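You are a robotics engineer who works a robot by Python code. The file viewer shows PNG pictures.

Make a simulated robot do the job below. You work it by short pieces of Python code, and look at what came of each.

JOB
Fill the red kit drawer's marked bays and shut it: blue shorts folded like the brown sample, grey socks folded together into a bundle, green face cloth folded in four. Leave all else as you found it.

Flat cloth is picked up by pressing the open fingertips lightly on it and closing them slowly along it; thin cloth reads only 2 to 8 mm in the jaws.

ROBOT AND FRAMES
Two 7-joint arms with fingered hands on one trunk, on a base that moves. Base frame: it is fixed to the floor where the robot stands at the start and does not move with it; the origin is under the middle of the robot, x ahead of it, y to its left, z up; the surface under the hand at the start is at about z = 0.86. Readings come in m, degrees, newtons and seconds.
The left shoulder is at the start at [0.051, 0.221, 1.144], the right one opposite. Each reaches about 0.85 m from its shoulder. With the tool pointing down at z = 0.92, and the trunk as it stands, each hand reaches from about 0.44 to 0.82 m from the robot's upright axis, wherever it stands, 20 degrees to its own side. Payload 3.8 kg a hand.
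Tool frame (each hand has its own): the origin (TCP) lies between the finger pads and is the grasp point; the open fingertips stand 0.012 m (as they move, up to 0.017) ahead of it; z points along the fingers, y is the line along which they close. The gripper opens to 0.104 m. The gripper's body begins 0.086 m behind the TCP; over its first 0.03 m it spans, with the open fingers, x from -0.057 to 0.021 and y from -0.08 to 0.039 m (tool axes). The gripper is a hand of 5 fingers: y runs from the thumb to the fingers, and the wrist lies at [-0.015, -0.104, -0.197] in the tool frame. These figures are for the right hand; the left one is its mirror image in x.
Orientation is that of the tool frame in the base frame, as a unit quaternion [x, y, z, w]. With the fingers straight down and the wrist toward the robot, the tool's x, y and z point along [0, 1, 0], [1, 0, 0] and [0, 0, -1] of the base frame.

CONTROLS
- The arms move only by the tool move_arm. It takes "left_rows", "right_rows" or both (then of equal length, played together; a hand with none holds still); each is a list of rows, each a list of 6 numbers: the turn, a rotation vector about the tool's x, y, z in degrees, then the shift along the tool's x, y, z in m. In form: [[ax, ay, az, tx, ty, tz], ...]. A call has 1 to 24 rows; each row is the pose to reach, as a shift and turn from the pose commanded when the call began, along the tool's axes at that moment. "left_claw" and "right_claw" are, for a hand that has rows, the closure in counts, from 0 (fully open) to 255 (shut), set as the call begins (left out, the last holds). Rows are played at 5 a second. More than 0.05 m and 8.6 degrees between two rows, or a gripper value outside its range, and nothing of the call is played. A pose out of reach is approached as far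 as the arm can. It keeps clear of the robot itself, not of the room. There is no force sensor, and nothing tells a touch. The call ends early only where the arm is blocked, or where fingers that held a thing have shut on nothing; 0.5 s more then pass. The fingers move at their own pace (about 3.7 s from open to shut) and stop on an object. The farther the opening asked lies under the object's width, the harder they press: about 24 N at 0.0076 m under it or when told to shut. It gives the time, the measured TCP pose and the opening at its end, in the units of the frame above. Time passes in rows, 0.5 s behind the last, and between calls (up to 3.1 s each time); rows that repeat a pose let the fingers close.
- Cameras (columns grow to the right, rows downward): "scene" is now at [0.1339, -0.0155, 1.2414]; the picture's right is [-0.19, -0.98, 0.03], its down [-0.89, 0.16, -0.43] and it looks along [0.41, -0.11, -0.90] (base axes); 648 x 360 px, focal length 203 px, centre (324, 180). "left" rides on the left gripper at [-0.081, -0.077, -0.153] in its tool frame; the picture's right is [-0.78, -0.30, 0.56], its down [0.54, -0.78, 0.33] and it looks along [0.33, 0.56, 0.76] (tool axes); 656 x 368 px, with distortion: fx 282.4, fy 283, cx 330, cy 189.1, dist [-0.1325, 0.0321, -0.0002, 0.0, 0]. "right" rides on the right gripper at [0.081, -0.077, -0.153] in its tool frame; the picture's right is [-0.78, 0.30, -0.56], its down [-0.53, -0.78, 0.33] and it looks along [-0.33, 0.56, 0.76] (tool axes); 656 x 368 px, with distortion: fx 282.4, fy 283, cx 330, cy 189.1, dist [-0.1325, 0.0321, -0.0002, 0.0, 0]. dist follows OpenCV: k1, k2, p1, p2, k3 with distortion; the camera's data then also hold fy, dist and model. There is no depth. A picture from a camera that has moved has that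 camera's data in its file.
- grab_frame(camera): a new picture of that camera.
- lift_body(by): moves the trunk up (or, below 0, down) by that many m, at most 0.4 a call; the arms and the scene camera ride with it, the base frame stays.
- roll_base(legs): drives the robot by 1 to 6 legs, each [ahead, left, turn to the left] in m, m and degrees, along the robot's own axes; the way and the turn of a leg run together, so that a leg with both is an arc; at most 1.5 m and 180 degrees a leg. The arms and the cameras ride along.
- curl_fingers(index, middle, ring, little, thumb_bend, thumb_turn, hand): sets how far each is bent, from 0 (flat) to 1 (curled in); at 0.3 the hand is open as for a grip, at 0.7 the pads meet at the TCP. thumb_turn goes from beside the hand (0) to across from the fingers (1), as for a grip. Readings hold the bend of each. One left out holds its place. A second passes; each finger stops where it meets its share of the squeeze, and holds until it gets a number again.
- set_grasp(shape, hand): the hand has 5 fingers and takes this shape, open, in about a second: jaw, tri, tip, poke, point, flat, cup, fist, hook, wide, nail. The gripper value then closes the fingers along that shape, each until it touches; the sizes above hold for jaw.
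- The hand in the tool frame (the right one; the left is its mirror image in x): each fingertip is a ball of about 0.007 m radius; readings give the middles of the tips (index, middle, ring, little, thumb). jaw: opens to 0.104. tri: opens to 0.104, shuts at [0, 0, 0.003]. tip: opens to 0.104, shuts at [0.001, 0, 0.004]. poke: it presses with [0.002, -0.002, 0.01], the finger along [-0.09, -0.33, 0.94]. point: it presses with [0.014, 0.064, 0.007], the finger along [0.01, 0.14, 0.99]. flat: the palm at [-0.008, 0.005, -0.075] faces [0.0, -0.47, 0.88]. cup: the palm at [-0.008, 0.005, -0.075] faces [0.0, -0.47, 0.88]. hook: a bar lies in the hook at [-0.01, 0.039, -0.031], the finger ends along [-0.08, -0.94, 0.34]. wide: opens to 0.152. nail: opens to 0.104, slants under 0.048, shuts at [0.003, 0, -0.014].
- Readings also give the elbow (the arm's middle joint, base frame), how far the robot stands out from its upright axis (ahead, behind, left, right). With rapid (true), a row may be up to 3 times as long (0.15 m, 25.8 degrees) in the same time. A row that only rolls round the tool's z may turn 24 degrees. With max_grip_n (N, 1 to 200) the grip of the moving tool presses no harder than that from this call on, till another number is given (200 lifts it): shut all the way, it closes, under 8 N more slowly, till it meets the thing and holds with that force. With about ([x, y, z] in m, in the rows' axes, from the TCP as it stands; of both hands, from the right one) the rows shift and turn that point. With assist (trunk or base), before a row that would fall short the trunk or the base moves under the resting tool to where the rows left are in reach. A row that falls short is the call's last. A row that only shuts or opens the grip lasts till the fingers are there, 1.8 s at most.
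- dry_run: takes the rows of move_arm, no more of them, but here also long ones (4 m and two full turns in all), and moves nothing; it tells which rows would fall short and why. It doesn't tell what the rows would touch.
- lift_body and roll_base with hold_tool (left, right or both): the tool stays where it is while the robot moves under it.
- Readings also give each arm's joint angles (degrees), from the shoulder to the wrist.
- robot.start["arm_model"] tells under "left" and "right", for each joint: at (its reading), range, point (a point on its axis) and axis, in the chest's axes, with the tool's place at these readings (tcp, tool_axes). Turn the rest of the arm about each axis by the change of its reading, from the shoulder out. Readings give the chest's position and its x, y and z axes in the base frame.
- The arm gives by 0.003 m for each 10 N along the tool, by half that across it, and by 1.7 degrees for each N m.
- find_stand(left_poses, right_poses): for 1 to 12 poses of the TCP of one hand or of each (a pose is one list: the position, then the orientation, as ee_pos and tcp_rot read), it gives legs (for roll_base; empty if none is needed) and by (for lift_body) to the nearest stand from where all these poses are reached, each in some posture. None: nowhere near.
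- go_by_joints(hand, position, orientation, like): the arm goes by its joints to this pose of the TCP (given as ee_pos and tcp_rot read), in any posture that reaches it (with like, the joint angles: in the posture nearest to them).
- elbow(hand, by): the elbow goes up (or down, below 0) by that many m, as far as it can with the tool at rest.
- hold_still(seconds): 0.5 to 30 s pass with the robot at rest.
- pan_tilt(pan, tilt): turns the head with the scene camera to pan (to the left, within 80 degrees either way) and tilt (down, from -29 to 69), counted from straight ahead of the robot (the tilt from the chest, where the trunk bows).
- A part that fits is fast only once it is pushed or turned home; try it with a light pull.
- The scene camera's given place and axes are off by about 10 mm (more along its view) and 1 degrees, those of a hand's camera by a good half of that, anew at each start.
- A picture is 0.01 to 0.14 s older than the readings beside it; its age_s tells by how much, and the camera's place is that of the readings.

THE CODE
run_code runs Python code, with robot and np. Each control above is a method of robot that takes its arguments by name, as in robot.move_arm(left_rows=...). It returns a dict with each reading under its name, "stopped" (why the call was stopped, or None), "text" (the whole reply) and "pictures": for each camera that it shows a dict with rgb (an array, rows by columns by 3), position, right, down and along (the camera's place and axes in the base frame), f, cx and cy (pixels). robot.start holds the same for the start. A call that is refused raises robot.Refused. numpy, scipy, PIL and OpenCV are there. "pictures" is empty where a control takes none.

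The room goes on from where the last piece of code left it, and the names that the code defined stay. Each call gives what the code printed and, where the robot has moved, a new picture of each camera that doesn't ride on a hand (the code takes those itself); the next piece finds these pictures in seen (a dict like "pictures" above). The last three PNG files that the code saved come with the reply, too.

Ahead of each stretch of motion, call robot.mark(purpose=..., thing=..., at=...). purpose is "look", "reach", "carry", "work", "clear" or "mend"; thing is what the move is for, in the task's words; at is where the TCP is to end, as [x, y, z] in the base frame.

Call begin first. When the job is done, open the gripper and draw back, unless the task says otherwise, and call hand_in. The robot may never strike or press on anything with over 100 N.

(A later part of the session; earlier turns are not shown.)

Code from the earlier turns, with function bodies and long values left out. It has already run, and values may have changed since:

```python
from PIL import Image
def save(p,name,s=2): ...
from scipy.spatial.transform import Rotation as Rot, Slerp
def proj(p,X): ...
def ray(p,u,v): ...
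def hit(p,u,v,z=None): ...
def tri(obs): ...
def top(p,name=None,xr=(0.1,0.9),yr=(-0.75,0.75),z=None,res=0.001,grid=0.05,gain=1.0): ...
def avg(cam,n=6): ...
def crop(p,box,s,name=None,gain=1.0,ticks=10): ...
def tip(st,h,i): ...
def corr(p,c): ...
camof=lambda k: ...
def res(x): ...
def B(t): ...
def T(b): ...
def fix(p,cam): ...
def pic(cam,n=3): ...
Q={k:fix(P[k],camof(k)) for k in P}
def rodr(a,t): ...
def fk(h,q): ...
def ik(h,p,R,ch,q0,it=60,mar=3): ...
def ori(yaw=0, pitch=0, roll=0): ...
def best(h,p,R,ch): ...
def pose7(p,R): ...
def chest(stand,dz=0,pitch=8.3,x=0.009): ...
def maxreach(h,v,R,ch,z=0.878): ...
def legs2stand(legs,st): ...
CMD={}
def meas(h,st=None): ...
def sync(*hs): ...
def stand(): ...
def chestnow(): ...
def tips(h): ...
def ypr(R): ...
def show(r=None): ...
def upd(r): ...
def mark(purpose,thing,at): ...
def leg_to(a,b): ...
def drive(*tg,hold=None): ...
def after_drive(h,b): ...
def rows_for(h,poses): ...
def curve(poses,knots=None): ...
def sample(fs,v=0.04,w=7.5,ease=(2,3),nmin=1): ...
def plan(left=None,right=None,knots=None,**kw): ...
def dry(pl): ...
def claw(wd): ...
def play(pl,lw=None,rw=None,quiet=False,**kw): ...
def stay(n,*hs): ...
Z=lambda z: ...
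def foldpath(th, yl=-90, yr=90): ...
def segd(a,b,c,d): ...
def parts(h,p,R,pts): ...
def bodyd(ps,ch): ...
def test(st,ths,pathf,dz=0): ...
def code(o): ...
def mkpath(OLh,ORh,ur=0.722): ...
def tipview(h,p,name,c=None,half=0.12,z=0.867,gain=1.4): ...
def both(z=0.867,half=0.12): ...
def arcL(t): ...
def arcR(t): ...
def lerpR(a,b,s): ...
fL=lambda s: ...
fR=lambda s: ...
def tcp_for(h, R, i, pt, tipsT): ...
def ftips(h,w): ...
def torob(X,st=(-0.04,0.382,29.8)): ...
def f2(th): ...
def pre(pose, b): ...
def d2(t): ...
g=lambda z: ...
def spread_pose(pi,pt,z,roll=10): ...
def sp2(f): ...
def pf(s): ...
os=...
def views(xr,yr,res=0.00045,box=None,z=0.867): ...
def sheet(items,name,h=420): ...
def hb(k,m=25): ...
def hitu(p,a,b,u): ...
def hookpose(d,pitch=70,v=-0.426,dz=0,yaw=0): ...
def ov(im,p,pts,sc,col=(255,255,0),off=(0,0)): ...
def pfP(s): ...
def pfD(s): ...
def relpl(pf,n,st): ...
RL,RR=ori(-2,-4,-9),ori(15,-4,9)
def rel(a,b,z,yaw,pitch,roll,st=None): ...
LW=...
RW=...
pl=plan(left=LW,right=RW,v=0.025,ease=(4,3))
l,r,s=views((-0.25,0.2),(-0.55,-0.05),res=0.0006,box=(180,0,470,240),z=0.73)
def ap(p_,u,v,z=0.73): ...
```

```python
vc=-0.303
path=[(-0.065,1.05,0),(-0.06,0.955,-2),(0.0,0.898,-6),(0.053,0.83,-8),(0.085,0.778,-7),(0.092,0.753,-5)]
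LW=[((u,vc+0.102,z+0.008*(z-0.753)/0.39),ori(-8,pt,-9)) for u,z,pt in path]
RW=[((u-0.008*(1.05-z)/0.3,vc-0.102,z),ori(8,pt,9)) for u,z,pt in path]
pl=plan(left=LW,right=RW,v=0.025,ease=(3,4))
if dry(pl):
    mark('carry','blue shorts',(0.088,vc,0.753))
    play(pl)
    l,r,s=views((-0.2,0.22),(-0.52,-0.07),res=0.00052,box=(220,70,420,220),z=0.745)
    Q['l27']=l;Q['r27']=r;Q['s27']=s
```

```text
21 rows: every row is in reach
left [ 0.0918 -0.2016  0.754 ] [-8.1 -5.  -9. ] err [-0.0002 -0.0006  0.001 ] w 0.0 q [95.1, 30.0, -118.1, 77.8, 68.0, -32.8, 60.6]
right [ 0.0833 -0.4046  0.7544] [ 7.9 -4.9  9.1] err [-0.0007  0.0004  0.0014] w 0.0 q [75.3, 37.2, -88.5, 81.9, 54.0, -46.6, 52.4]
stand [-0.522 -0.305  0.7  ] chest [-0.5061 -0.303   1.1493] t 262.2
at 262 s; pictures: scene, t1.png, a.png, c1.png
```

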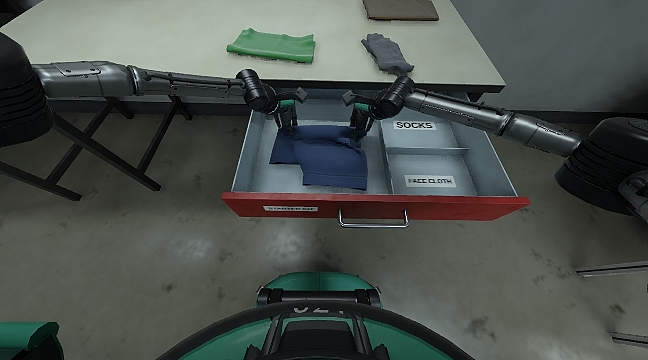

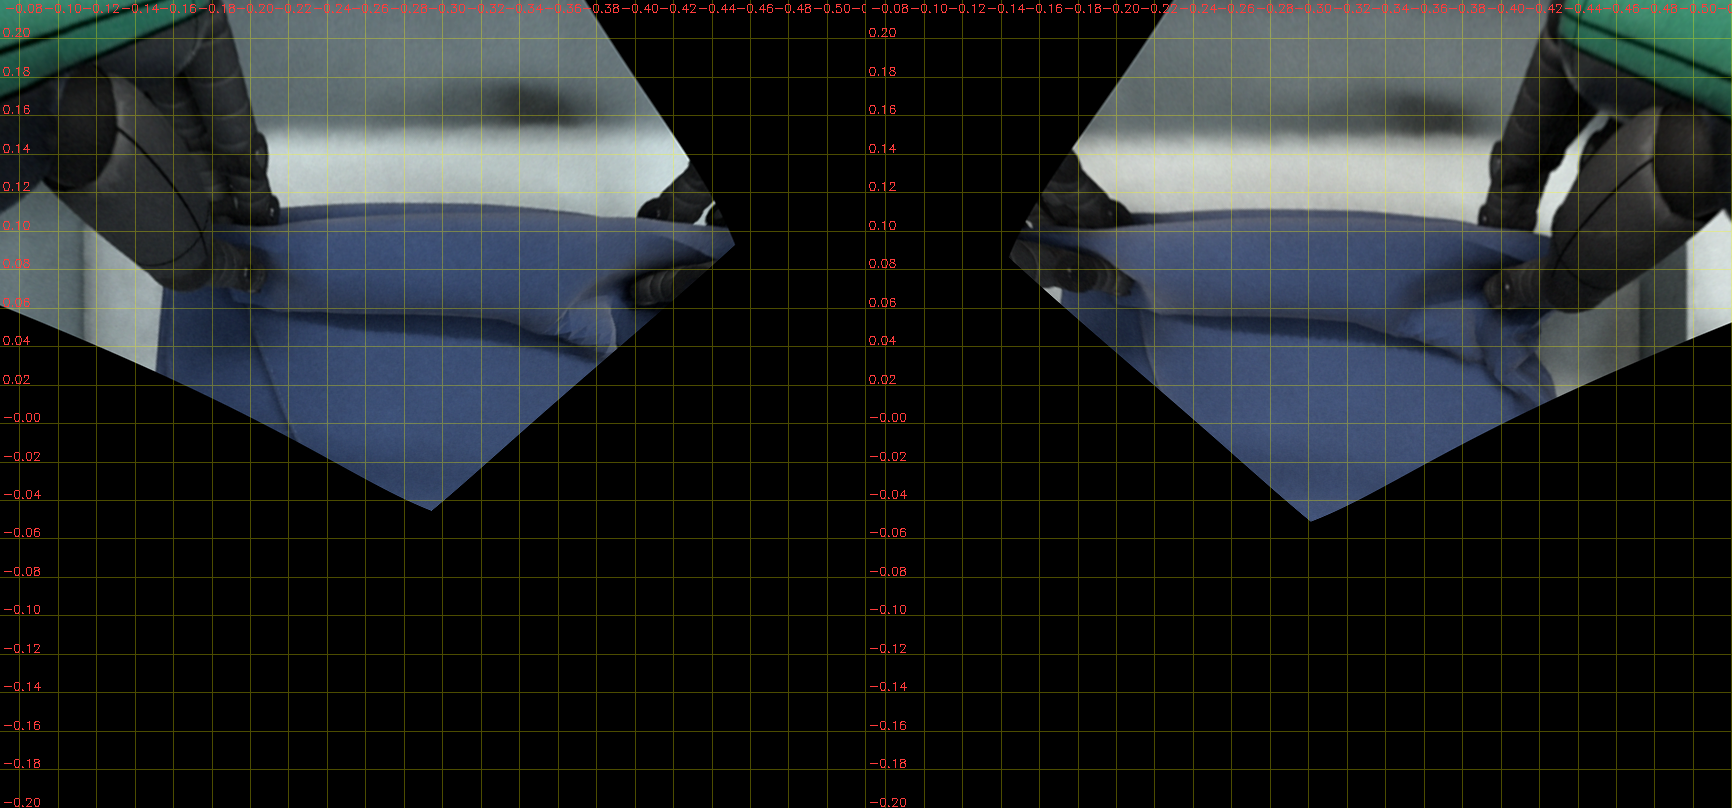

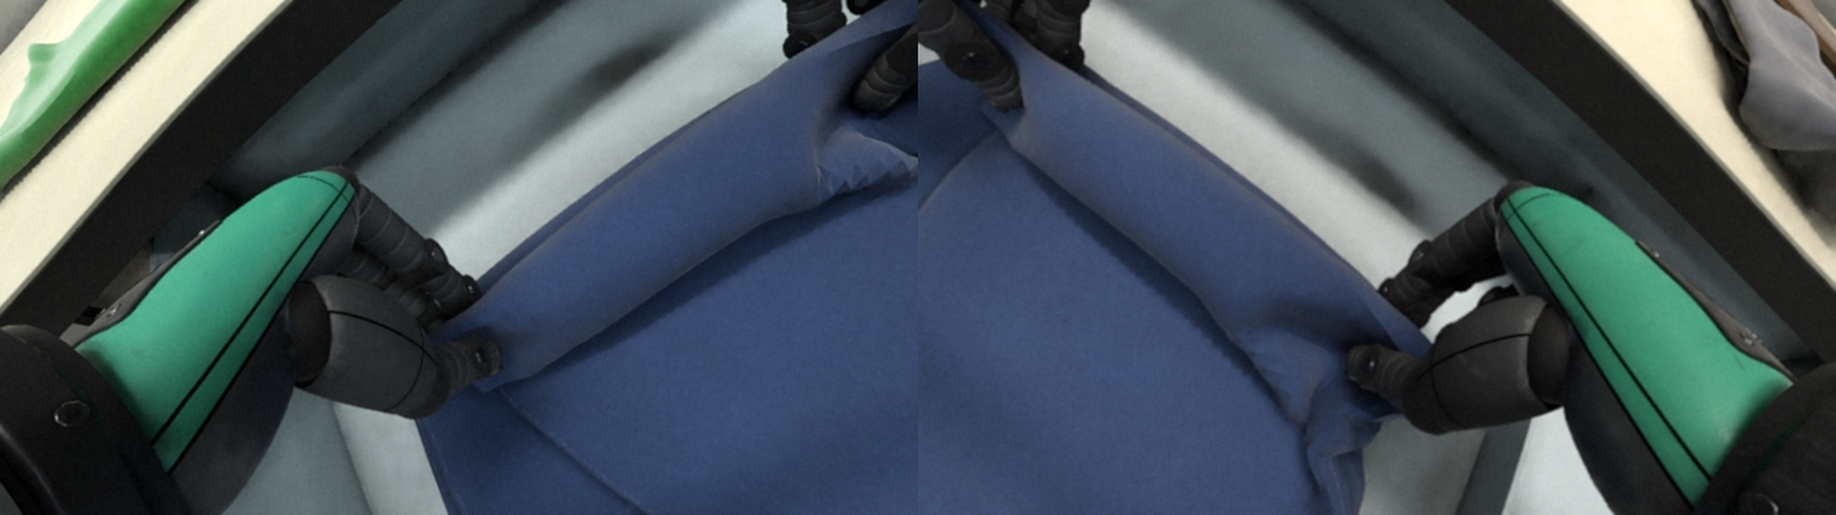

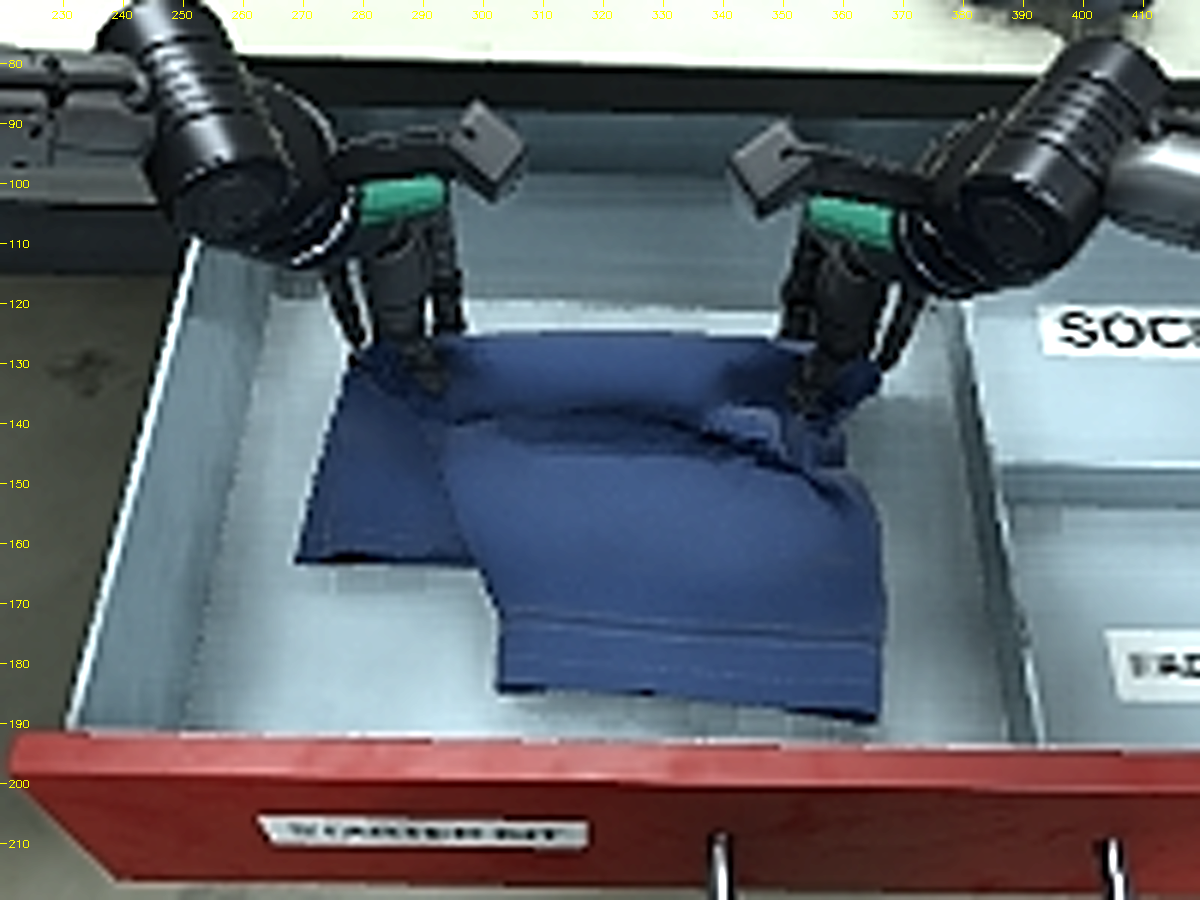

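```python
mark('work','blue shorts',(0.105,vc,0.772))
LW=[((0.103,vc+0.102,0.785),ori(-8,-8,-9)),((0.108,vc+0.102,0.772),ori(-8,-13,-9))]
RW=[((0.099,vc-0.103,0.785),ori(8,-8,9)),((0.107,vc-0.103,0.772),ori(8,-13,9))]
pl=plan(left=LW,right=RW,v=0.012)
if dry(pl):
    play(pl)
    l,r,s=views((-0.06,0.22),(-0.52,-0.07),res=0.00052,box=(220,70,420,220),z=0.745)
```

```text
6 rows: every row is in reach
left [ 0.1078 -0.201   0.7717] [ -8.  -13.3  -8.9] err [-0.0002 -0.     -0.0003] w 0.0 q [95.4, 24.8, -114.5, 65.9, 89.4, -41.4, 40.7]
right [ 0.1067 -0.4056  0.772 ] [  8.1 -12.8   8.7] err [-0.0003  0.0004 -0.    ] w 0.0 q [78.9, 30.1, -86.0, 68.6, 68.2, -54.1, 38.9]
stand [-0.522 -0.305  0.7  ] chest [-0.5052 -0.303   1.1483] t 264.0
at 264 s; pictures: scene, t1.png, a.png, c1.png
```

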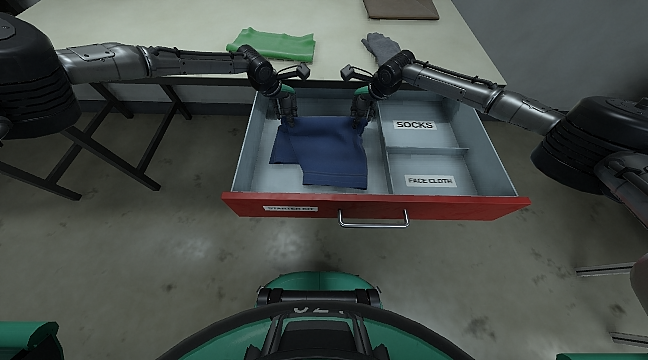

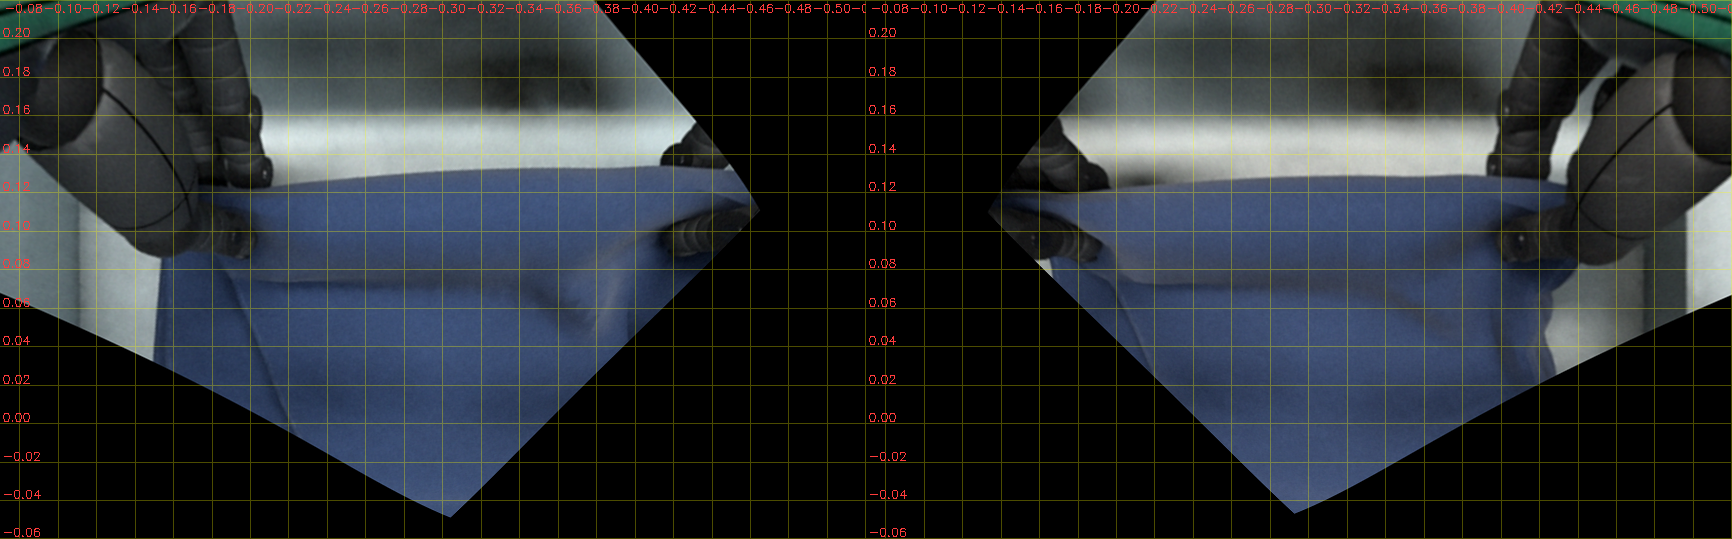

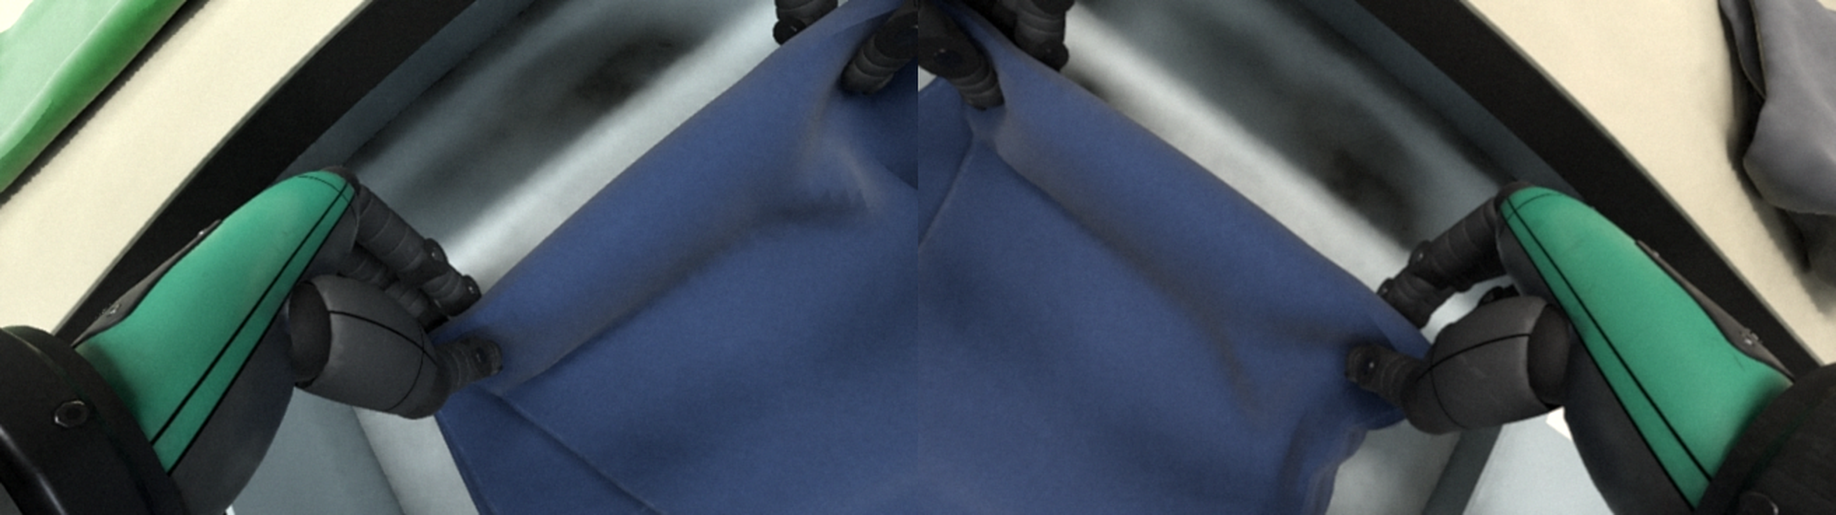

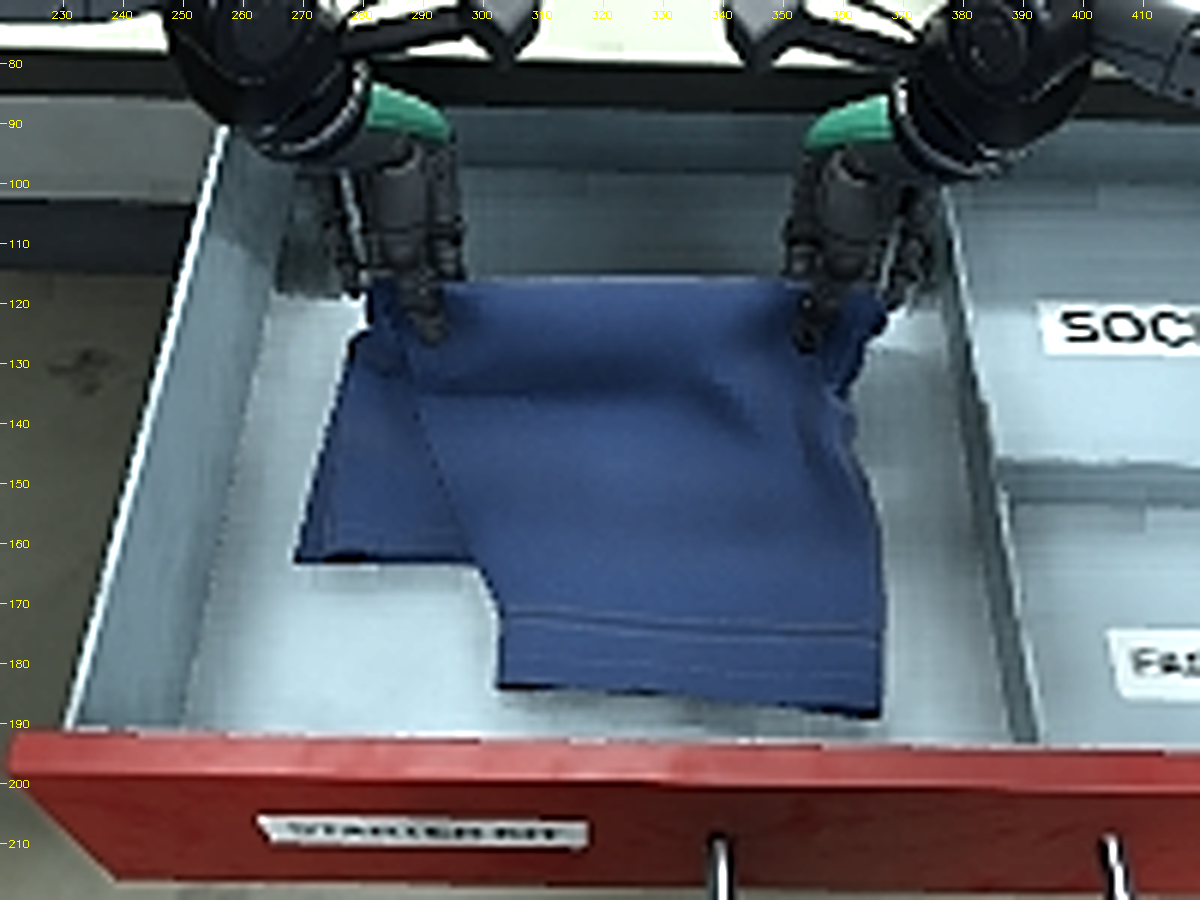

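```python
S2=(-0.465,-0.31,14)
pl_,pr_=CMD['left'][0],CMD['right'][0]
mark('clear','blue shorts',(0.10,vc,0.88))
n=7
def relrow(p0,sg,i):
    s_=(i+1)/n; return (p0+np.array([0.002*s_,0,-0.004*np.sin(np.pi*s_)+0.012*s_**3]),ori(8*sg,-13+9*s_,9*sg))
play({'left':[relrow(pl_,-1,i) for i in range(n)],'right':[relrow(pr_,1,i) for i in range(n)]},lw=0.055,rw=0.055,quiet=True)
TR=pre(((0.285,-0.52,0.985),ori(5,6,0)),S2); print(TR[0])
LW=[(pl_+[-0.001,0,0.045],ori(-8,0,-9)),(pl_+[-0.012,0.005,0.12],ori(-8,2,-7)),rel(0.46,0.24,0.99,0,0,0)]
RW=[(pr_+[-0.001,0,0.045],ori(8,0,9)),(pr_+[-0.008,-0.015,0.125],ori(6,2,7)),TR]
pl=plan(left=LW,right=RW,ease=(3,3))
if dry(pl): play(pl)
s=pic('scene',4); Q['s28']=s
crop(s,(220,70,420,220),6,'c1.png',1.5); top(s,'c2.png',xr=(-0.22,0.3),yr=(-0.78,-0.05),z=0.745,res=0.0006,gain=1.5)
r=pic('right'); Q['r28']=r; save(r,'a.png')
```

```text
[ 0.1595 -0.6814  0.985 ]
13 rows: every row is in reach
left [-0.0648 -0.0593  0.9901] [0.8 0.2 0.1] err [ 0.0003 -0.0004  0.0001] w 0.0557 q [133.2, 77.6, -117.5, 133.1, 68.2, -69.2, 59.8]
right [ 0.1588 -0.6817  0.9846] [-8.2  5.8  0.4] err [-0.0007 -0.0003 -0.0004] w 0.0558 q [93.9, 58.6, -78.8, 77.2, 65.2, -58.8, 31.8]
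stand [-0.522 -0.305  0.7  ] chest [-0.505  -0.3032  1.1484] t 269.1
at 269 s; pictures: scene, c1.png, c2.png, a.png
```

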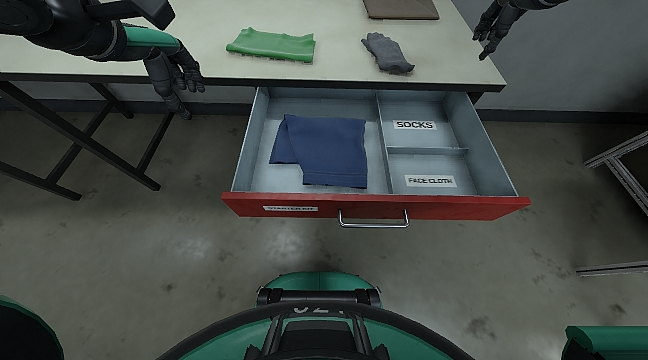

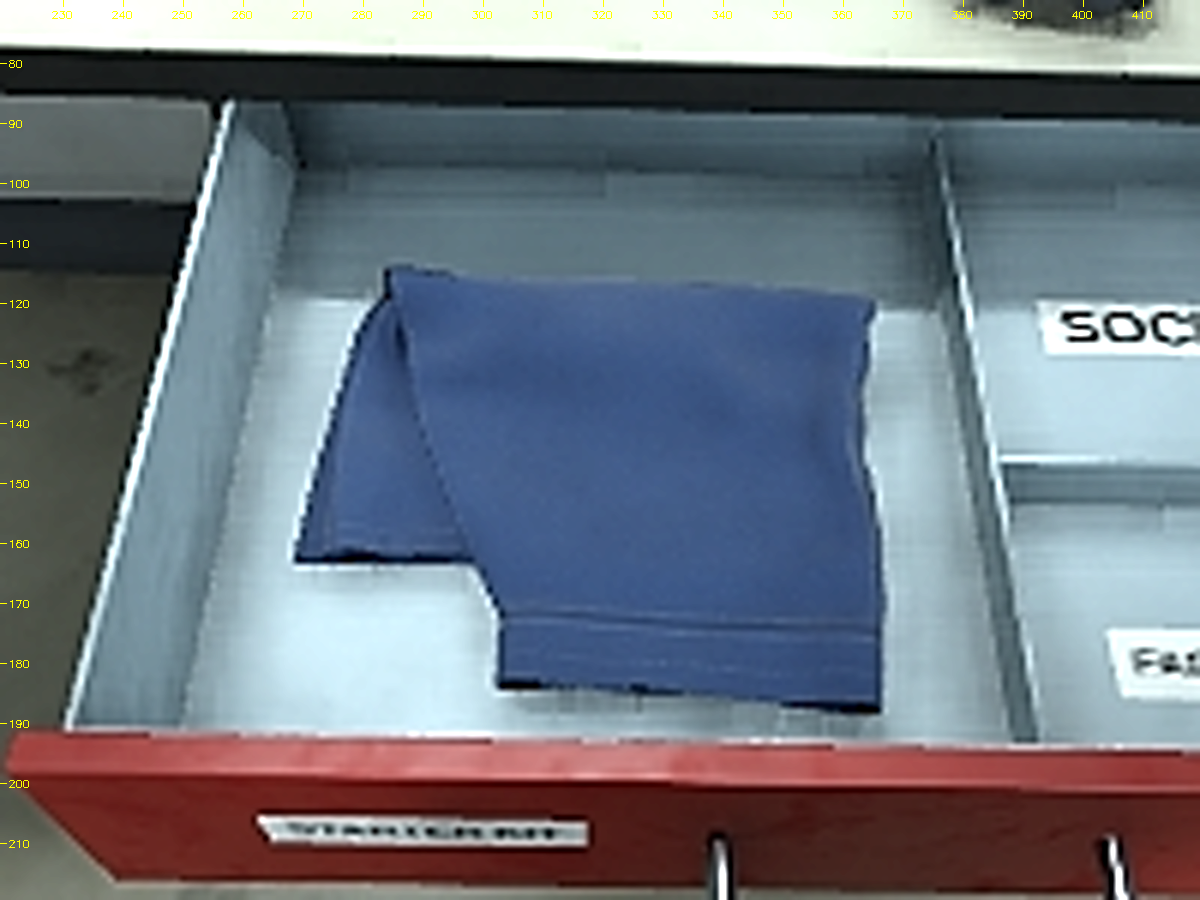

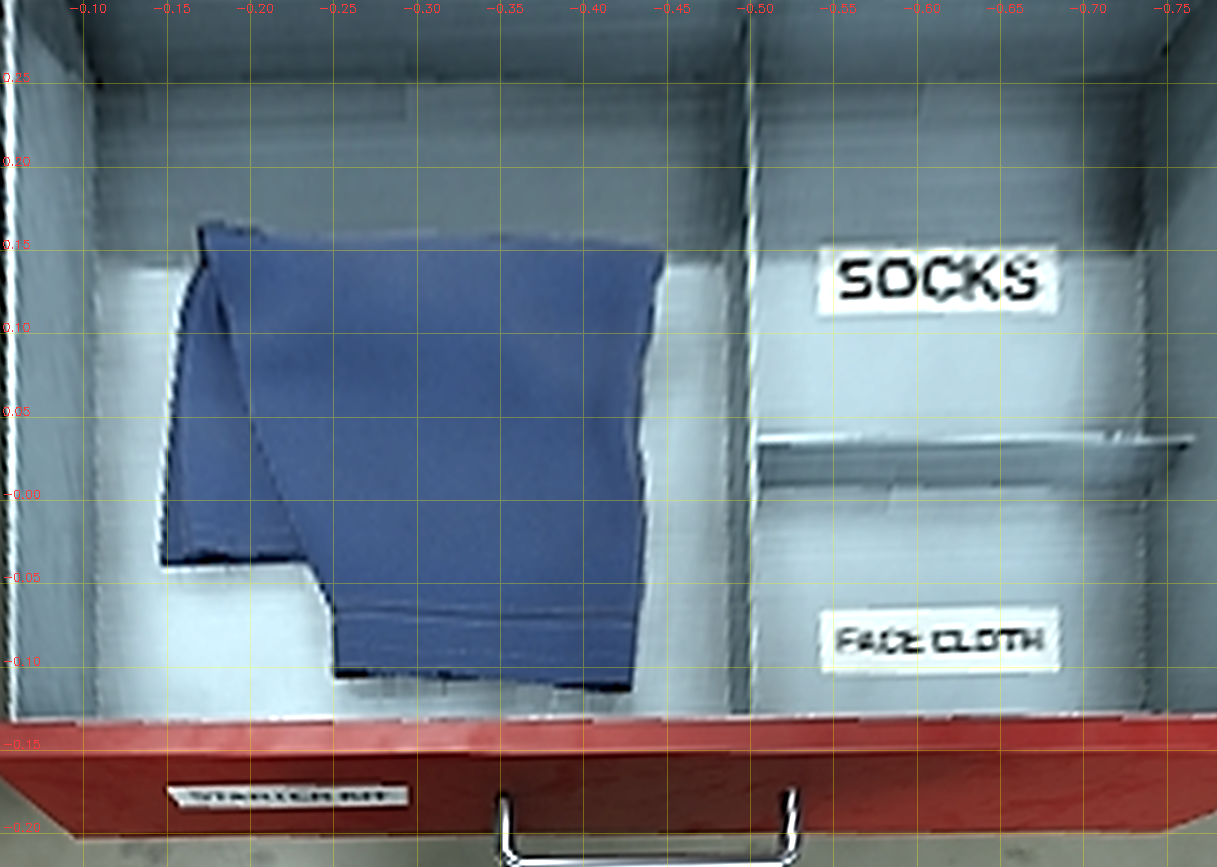

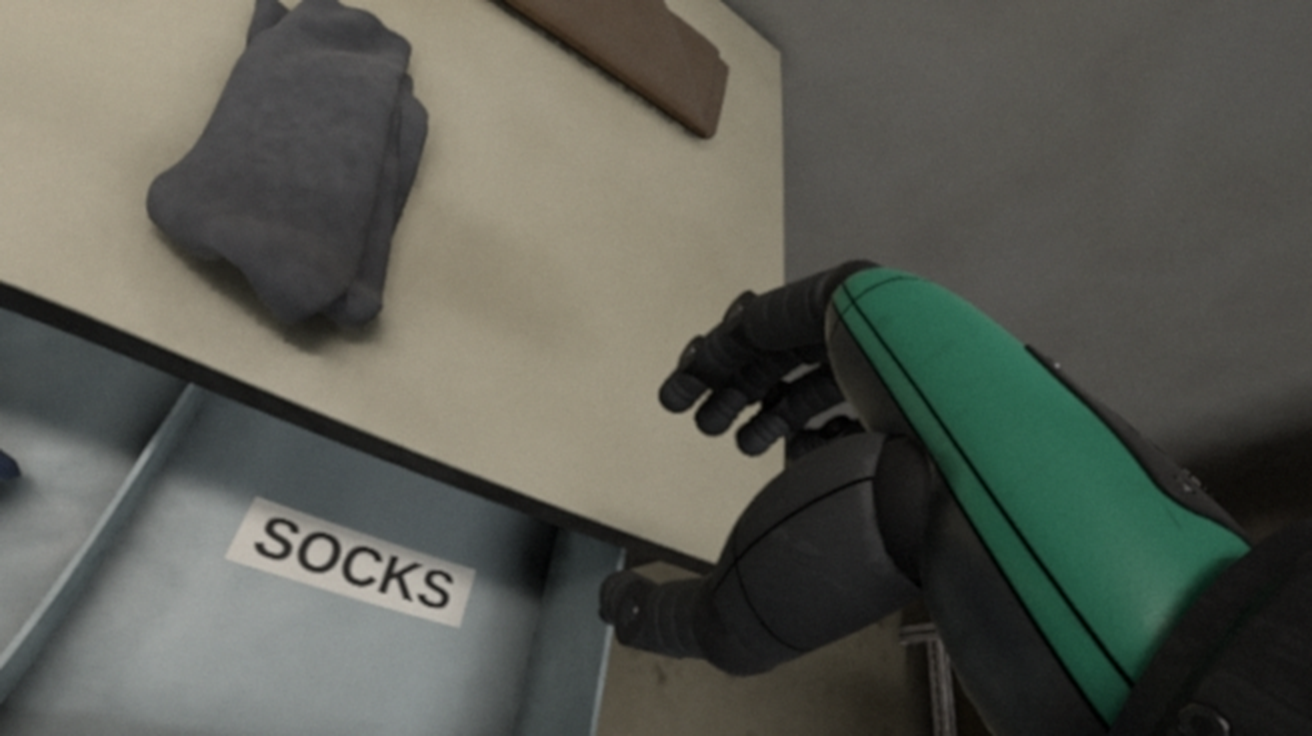

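```python
mark('reach','grey socks',(0.285,-0.52,0.985))
drive(S2)
r=pic('right'); s=pic('scene',4); Q['r29']=r; Q['s29']=s
top(r,'c1.png',xr=(0.18,0.48),yr=(-0.66,-0.38),z=0.885,res=0.00035,grid=0.02,gain=1.7)
top(Q['r28'],'c2.png',xr=(0.18,0.48),yr=(-0.66,-0.38),z=0.885,res=0.00035,grid=0.02,gain=1.7)
top(Q['l26'],'c3.png',xr=(0.18,0.48),yr=(-0.66,-0.38),z=0.885,res=0.00035,grid=0.02,gain=1.7)
Image.fromarray(np.hstack([np.array(Image.open(f)) for f in('c1.png','c2.png','c3.png')])).resize((1920,686)).save('t1.png')
for f in('c1.png','c2.png','c3.png'): os.remove(f)
im=np.clip(r['rgb']*1.8,0,255).astype(np.uint8); Image.fromarray(im).resize((1312,736),Image.LANCZOS).save('a.png')
```

```text
left [-0.0738  0.0312  0.9893] [13.9  0.1  0.1] err [0. 0. 0.] w 0.0557 q [133.2, 77.6, -117.5, 133.0, 68.3, -69.3, 59.8]
right [ 0.2841 -0.5248  0.9833] [ 4.8  6.  -0.1] err [0. 0. 0.] w 0.0558 q [93.8, 58.8, -78.9, 77.6, 64.7, -58.7, 32.1]
stand [-0.463 -0.309 13.8  ] chest [-0.4477 -0.3058  1.1479] t 270.7
at 271 s; pictures: scene, t1.png, a.png
```

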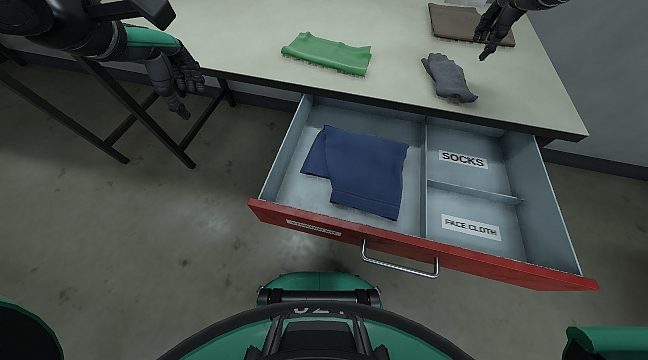

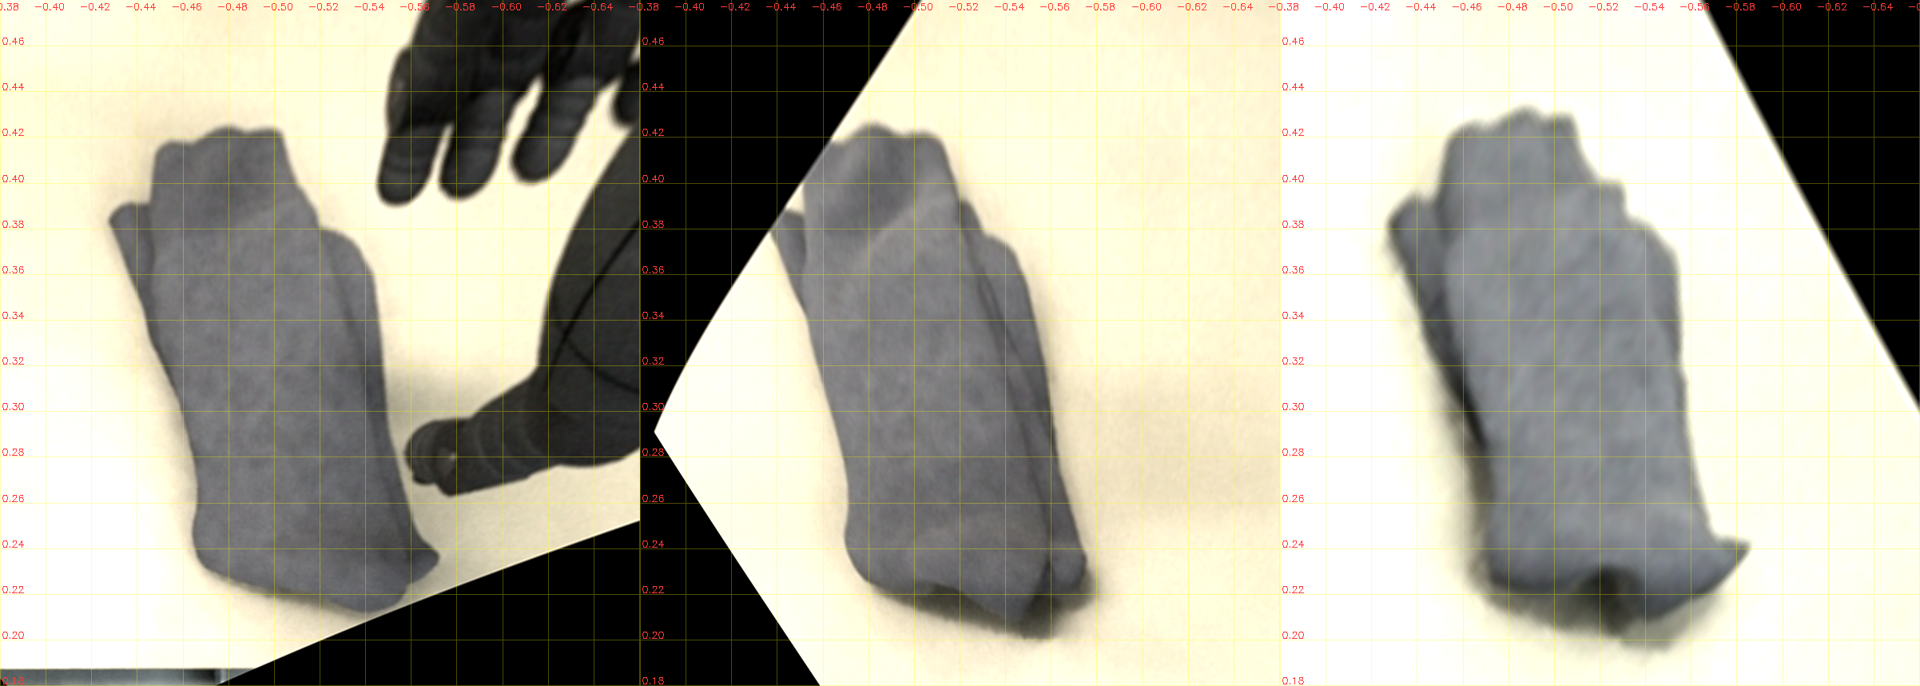

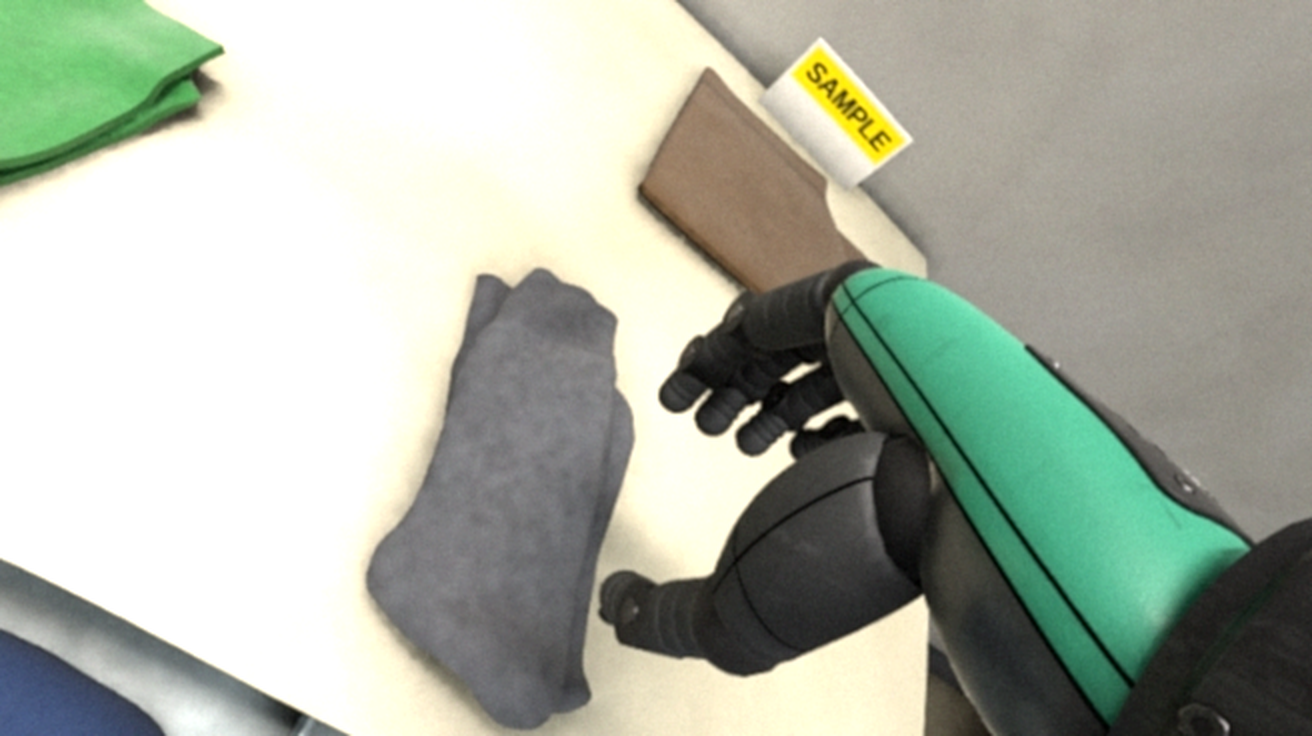

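```python
RS=ori(9,2,0); pS=np.array([0.312,-0.497,0.881])
pl=plan(right=[(pS+[-0.003,-0.002,0.05],RS),(pS,RS)],v=0.02,ease=(2,4))
if dry(pl):
    mark('reach','grey socks',pS)
    play(pl,rw=0.068)
    print(np.round(tips('right'),4))
    r=pic('right'); im=np.clip(r['rgb']*1.8,0,255).astype(np.uint8); Image.fromarray(im).resize((1312,736),Image.LANCZOS).save('a.png')
    s=pic('scene',4); crop(s,(390,20,510,120),9,'c1.png',1.6)
```

```text
8 rows: every row is in reach
left [-0.0754  0.0306  0.9899] [13.8  0.2  0.1] err [-0.0015 -0.0006  0.0006] w 0.0557 q [133.2, 77.6, -117.5, 133.0, 68.2, -69.2, 59.8]
right [ 0.3109 -0.4978  0.8837] [9.  2.  0.1] err [-0.0011 -0.0008  0.0027] w 0.0674 q [85.3, 46.9, -78.7, 60.1, 67.6, -50.2, 22.7]
stand [-0.464 -0.309 13.8  ] chest [-0.4493 -0.3062  1.1483] t 272.7
[[ 0.3504 -0.4853  0.8815]
 [ 0.3532 -0.502   0.8809]
 [ 0.3566 -0.519   0.8854]
 [ 0.3598 -0.5327  0.898 ]
 [ 0.2696 -0.5042  0.8797]]
at 273 s; pictures: scene, a.png, c1.png
```

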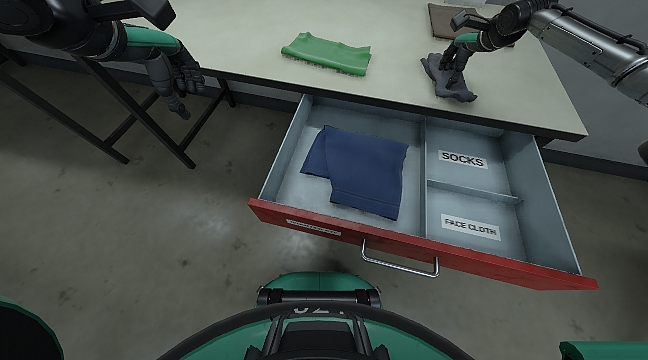

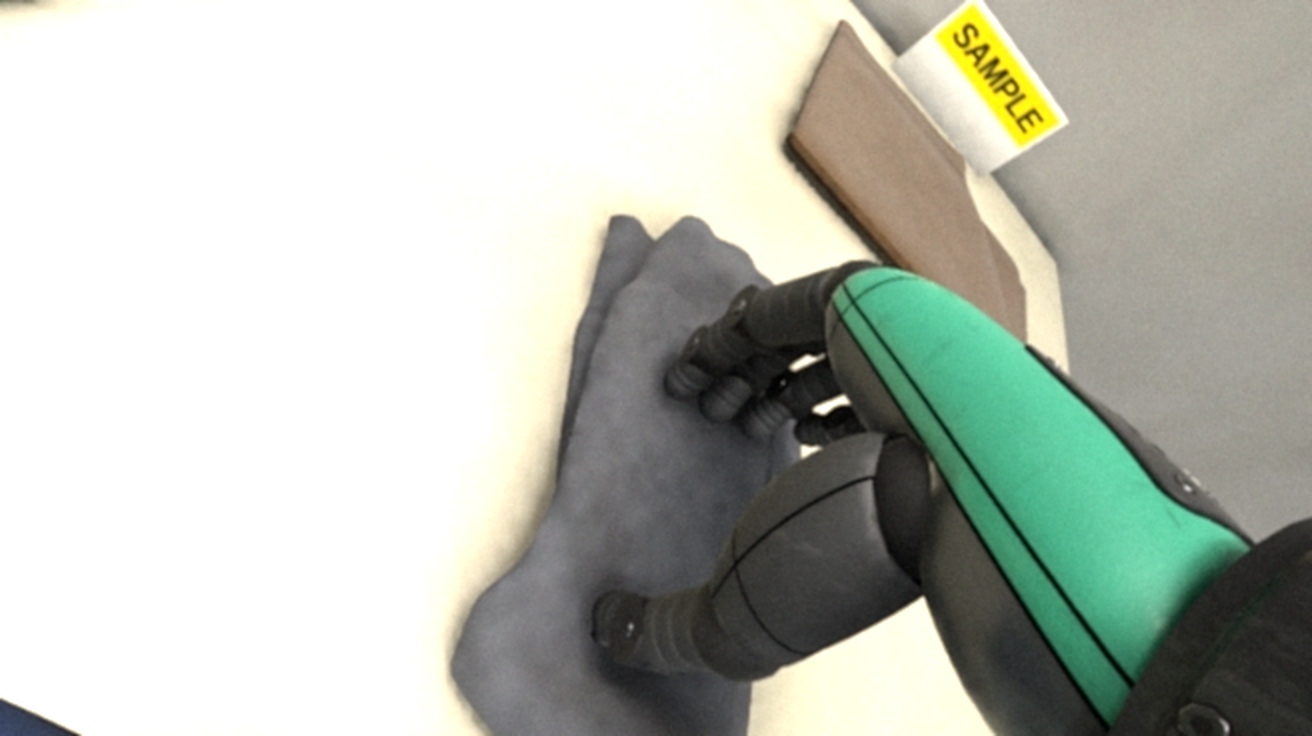

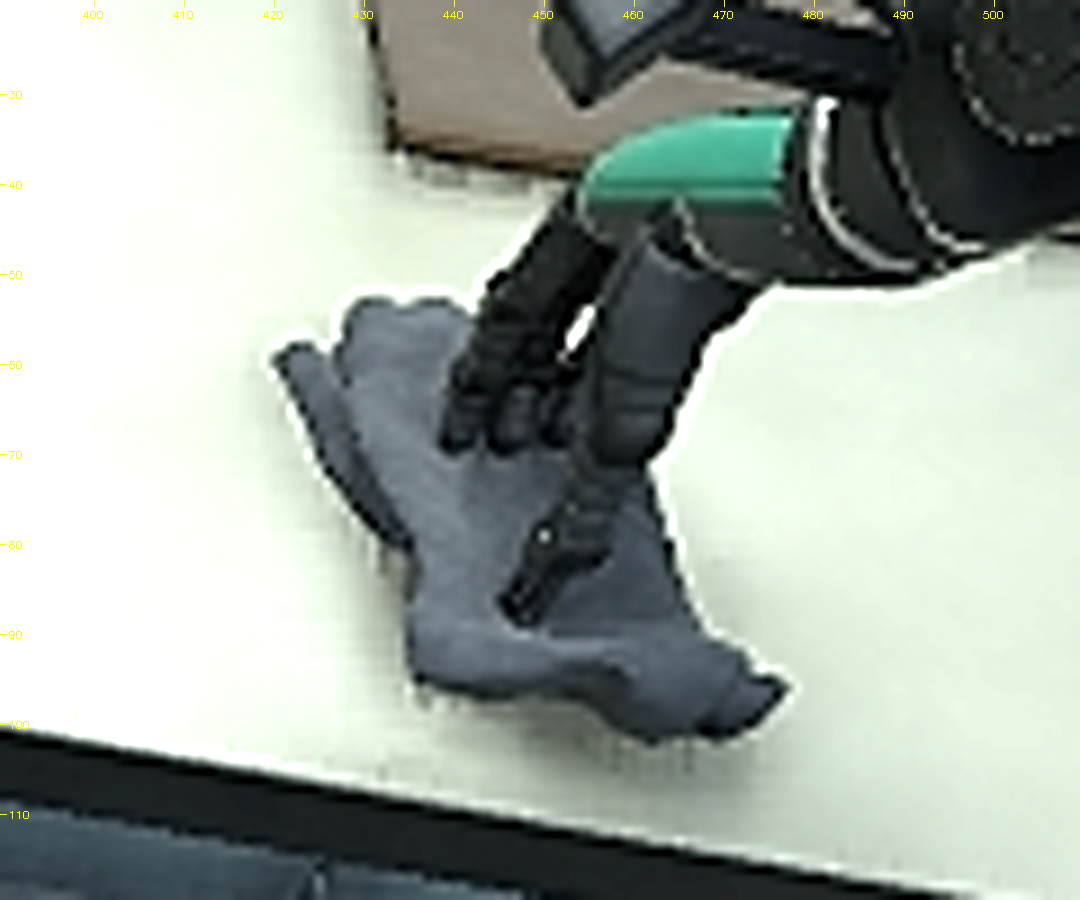

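```python
mark('work','grey socks',pS+[-0.03,0,0.13])
play(stay(15,'right'),rw=0)
r=pic('right'); a1=np.clip(r['rgb']*1.8,0,255).astype(np.uint8)
play(plan(right=[(pS+[0,0,0.04],RS),(pS+[-0.025,-0.01,0.125],ori(15,0,0))],v=0.025,ease=(4,3)))
r=pic('right'); a2=np.clip(r['rgb']*1.8,0,255).astype(np.uint8); Image.fromarray(np.hstack([a1,a2])).resize((1836,515),Image.LANCZOS).save('a.png')
s=pic('scene',4); crop(s,(400,0,540,130),7,'c1.png',1.6); Q['s30']=s; Q['r30']=r
l=pic('left'); Q['l30']=l; save(l,'c2.png')
```

```text
left [-0.0754  0.0305  0.99  ] [13.8  0.2  0.1] err [-0.0016 -0.0007  0.0007] w 0.0557 q [133.2, 77.6, -117.5, 133.0, 68.3, -69.3, 59.7]
right [ 0.311  -0.498   0.8845] [9.1 2.1 0. ] err [-0.001  -0.001   0.0035] w 0.0 q [85.4, 46.9, -78.7, 60.2, 67.5, -50.1, 22.7]
stand [-0.464 -0.309 13.8  ] chest [-0.4494 -0.3063  1.1483] t 278.7
left [-0.0749  0.0304  0.9899] [13.8  0.1  0.1] err [-0.0011 -0.0008  0.0006] w 0.0557 q [133.2, 77.6, -117.4, 133.0, 68.3, -69.3, 59.7]
right [ 0.2856 -0.5082  1.0065] [14.9  0.1  0.1] err [-0.0014 -0.0012  0.0005] w 0.0 q [95.7, 51.9, -74.4, 66.4, 74.9, -65.5, 13.2]
stand [-0.464 -0.309 13.8  ] chest [-0.4488 -0.3064  1.148 ] t 281.0
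at 282 s; pictures: scene, a.png, c1.png, c2.png
```

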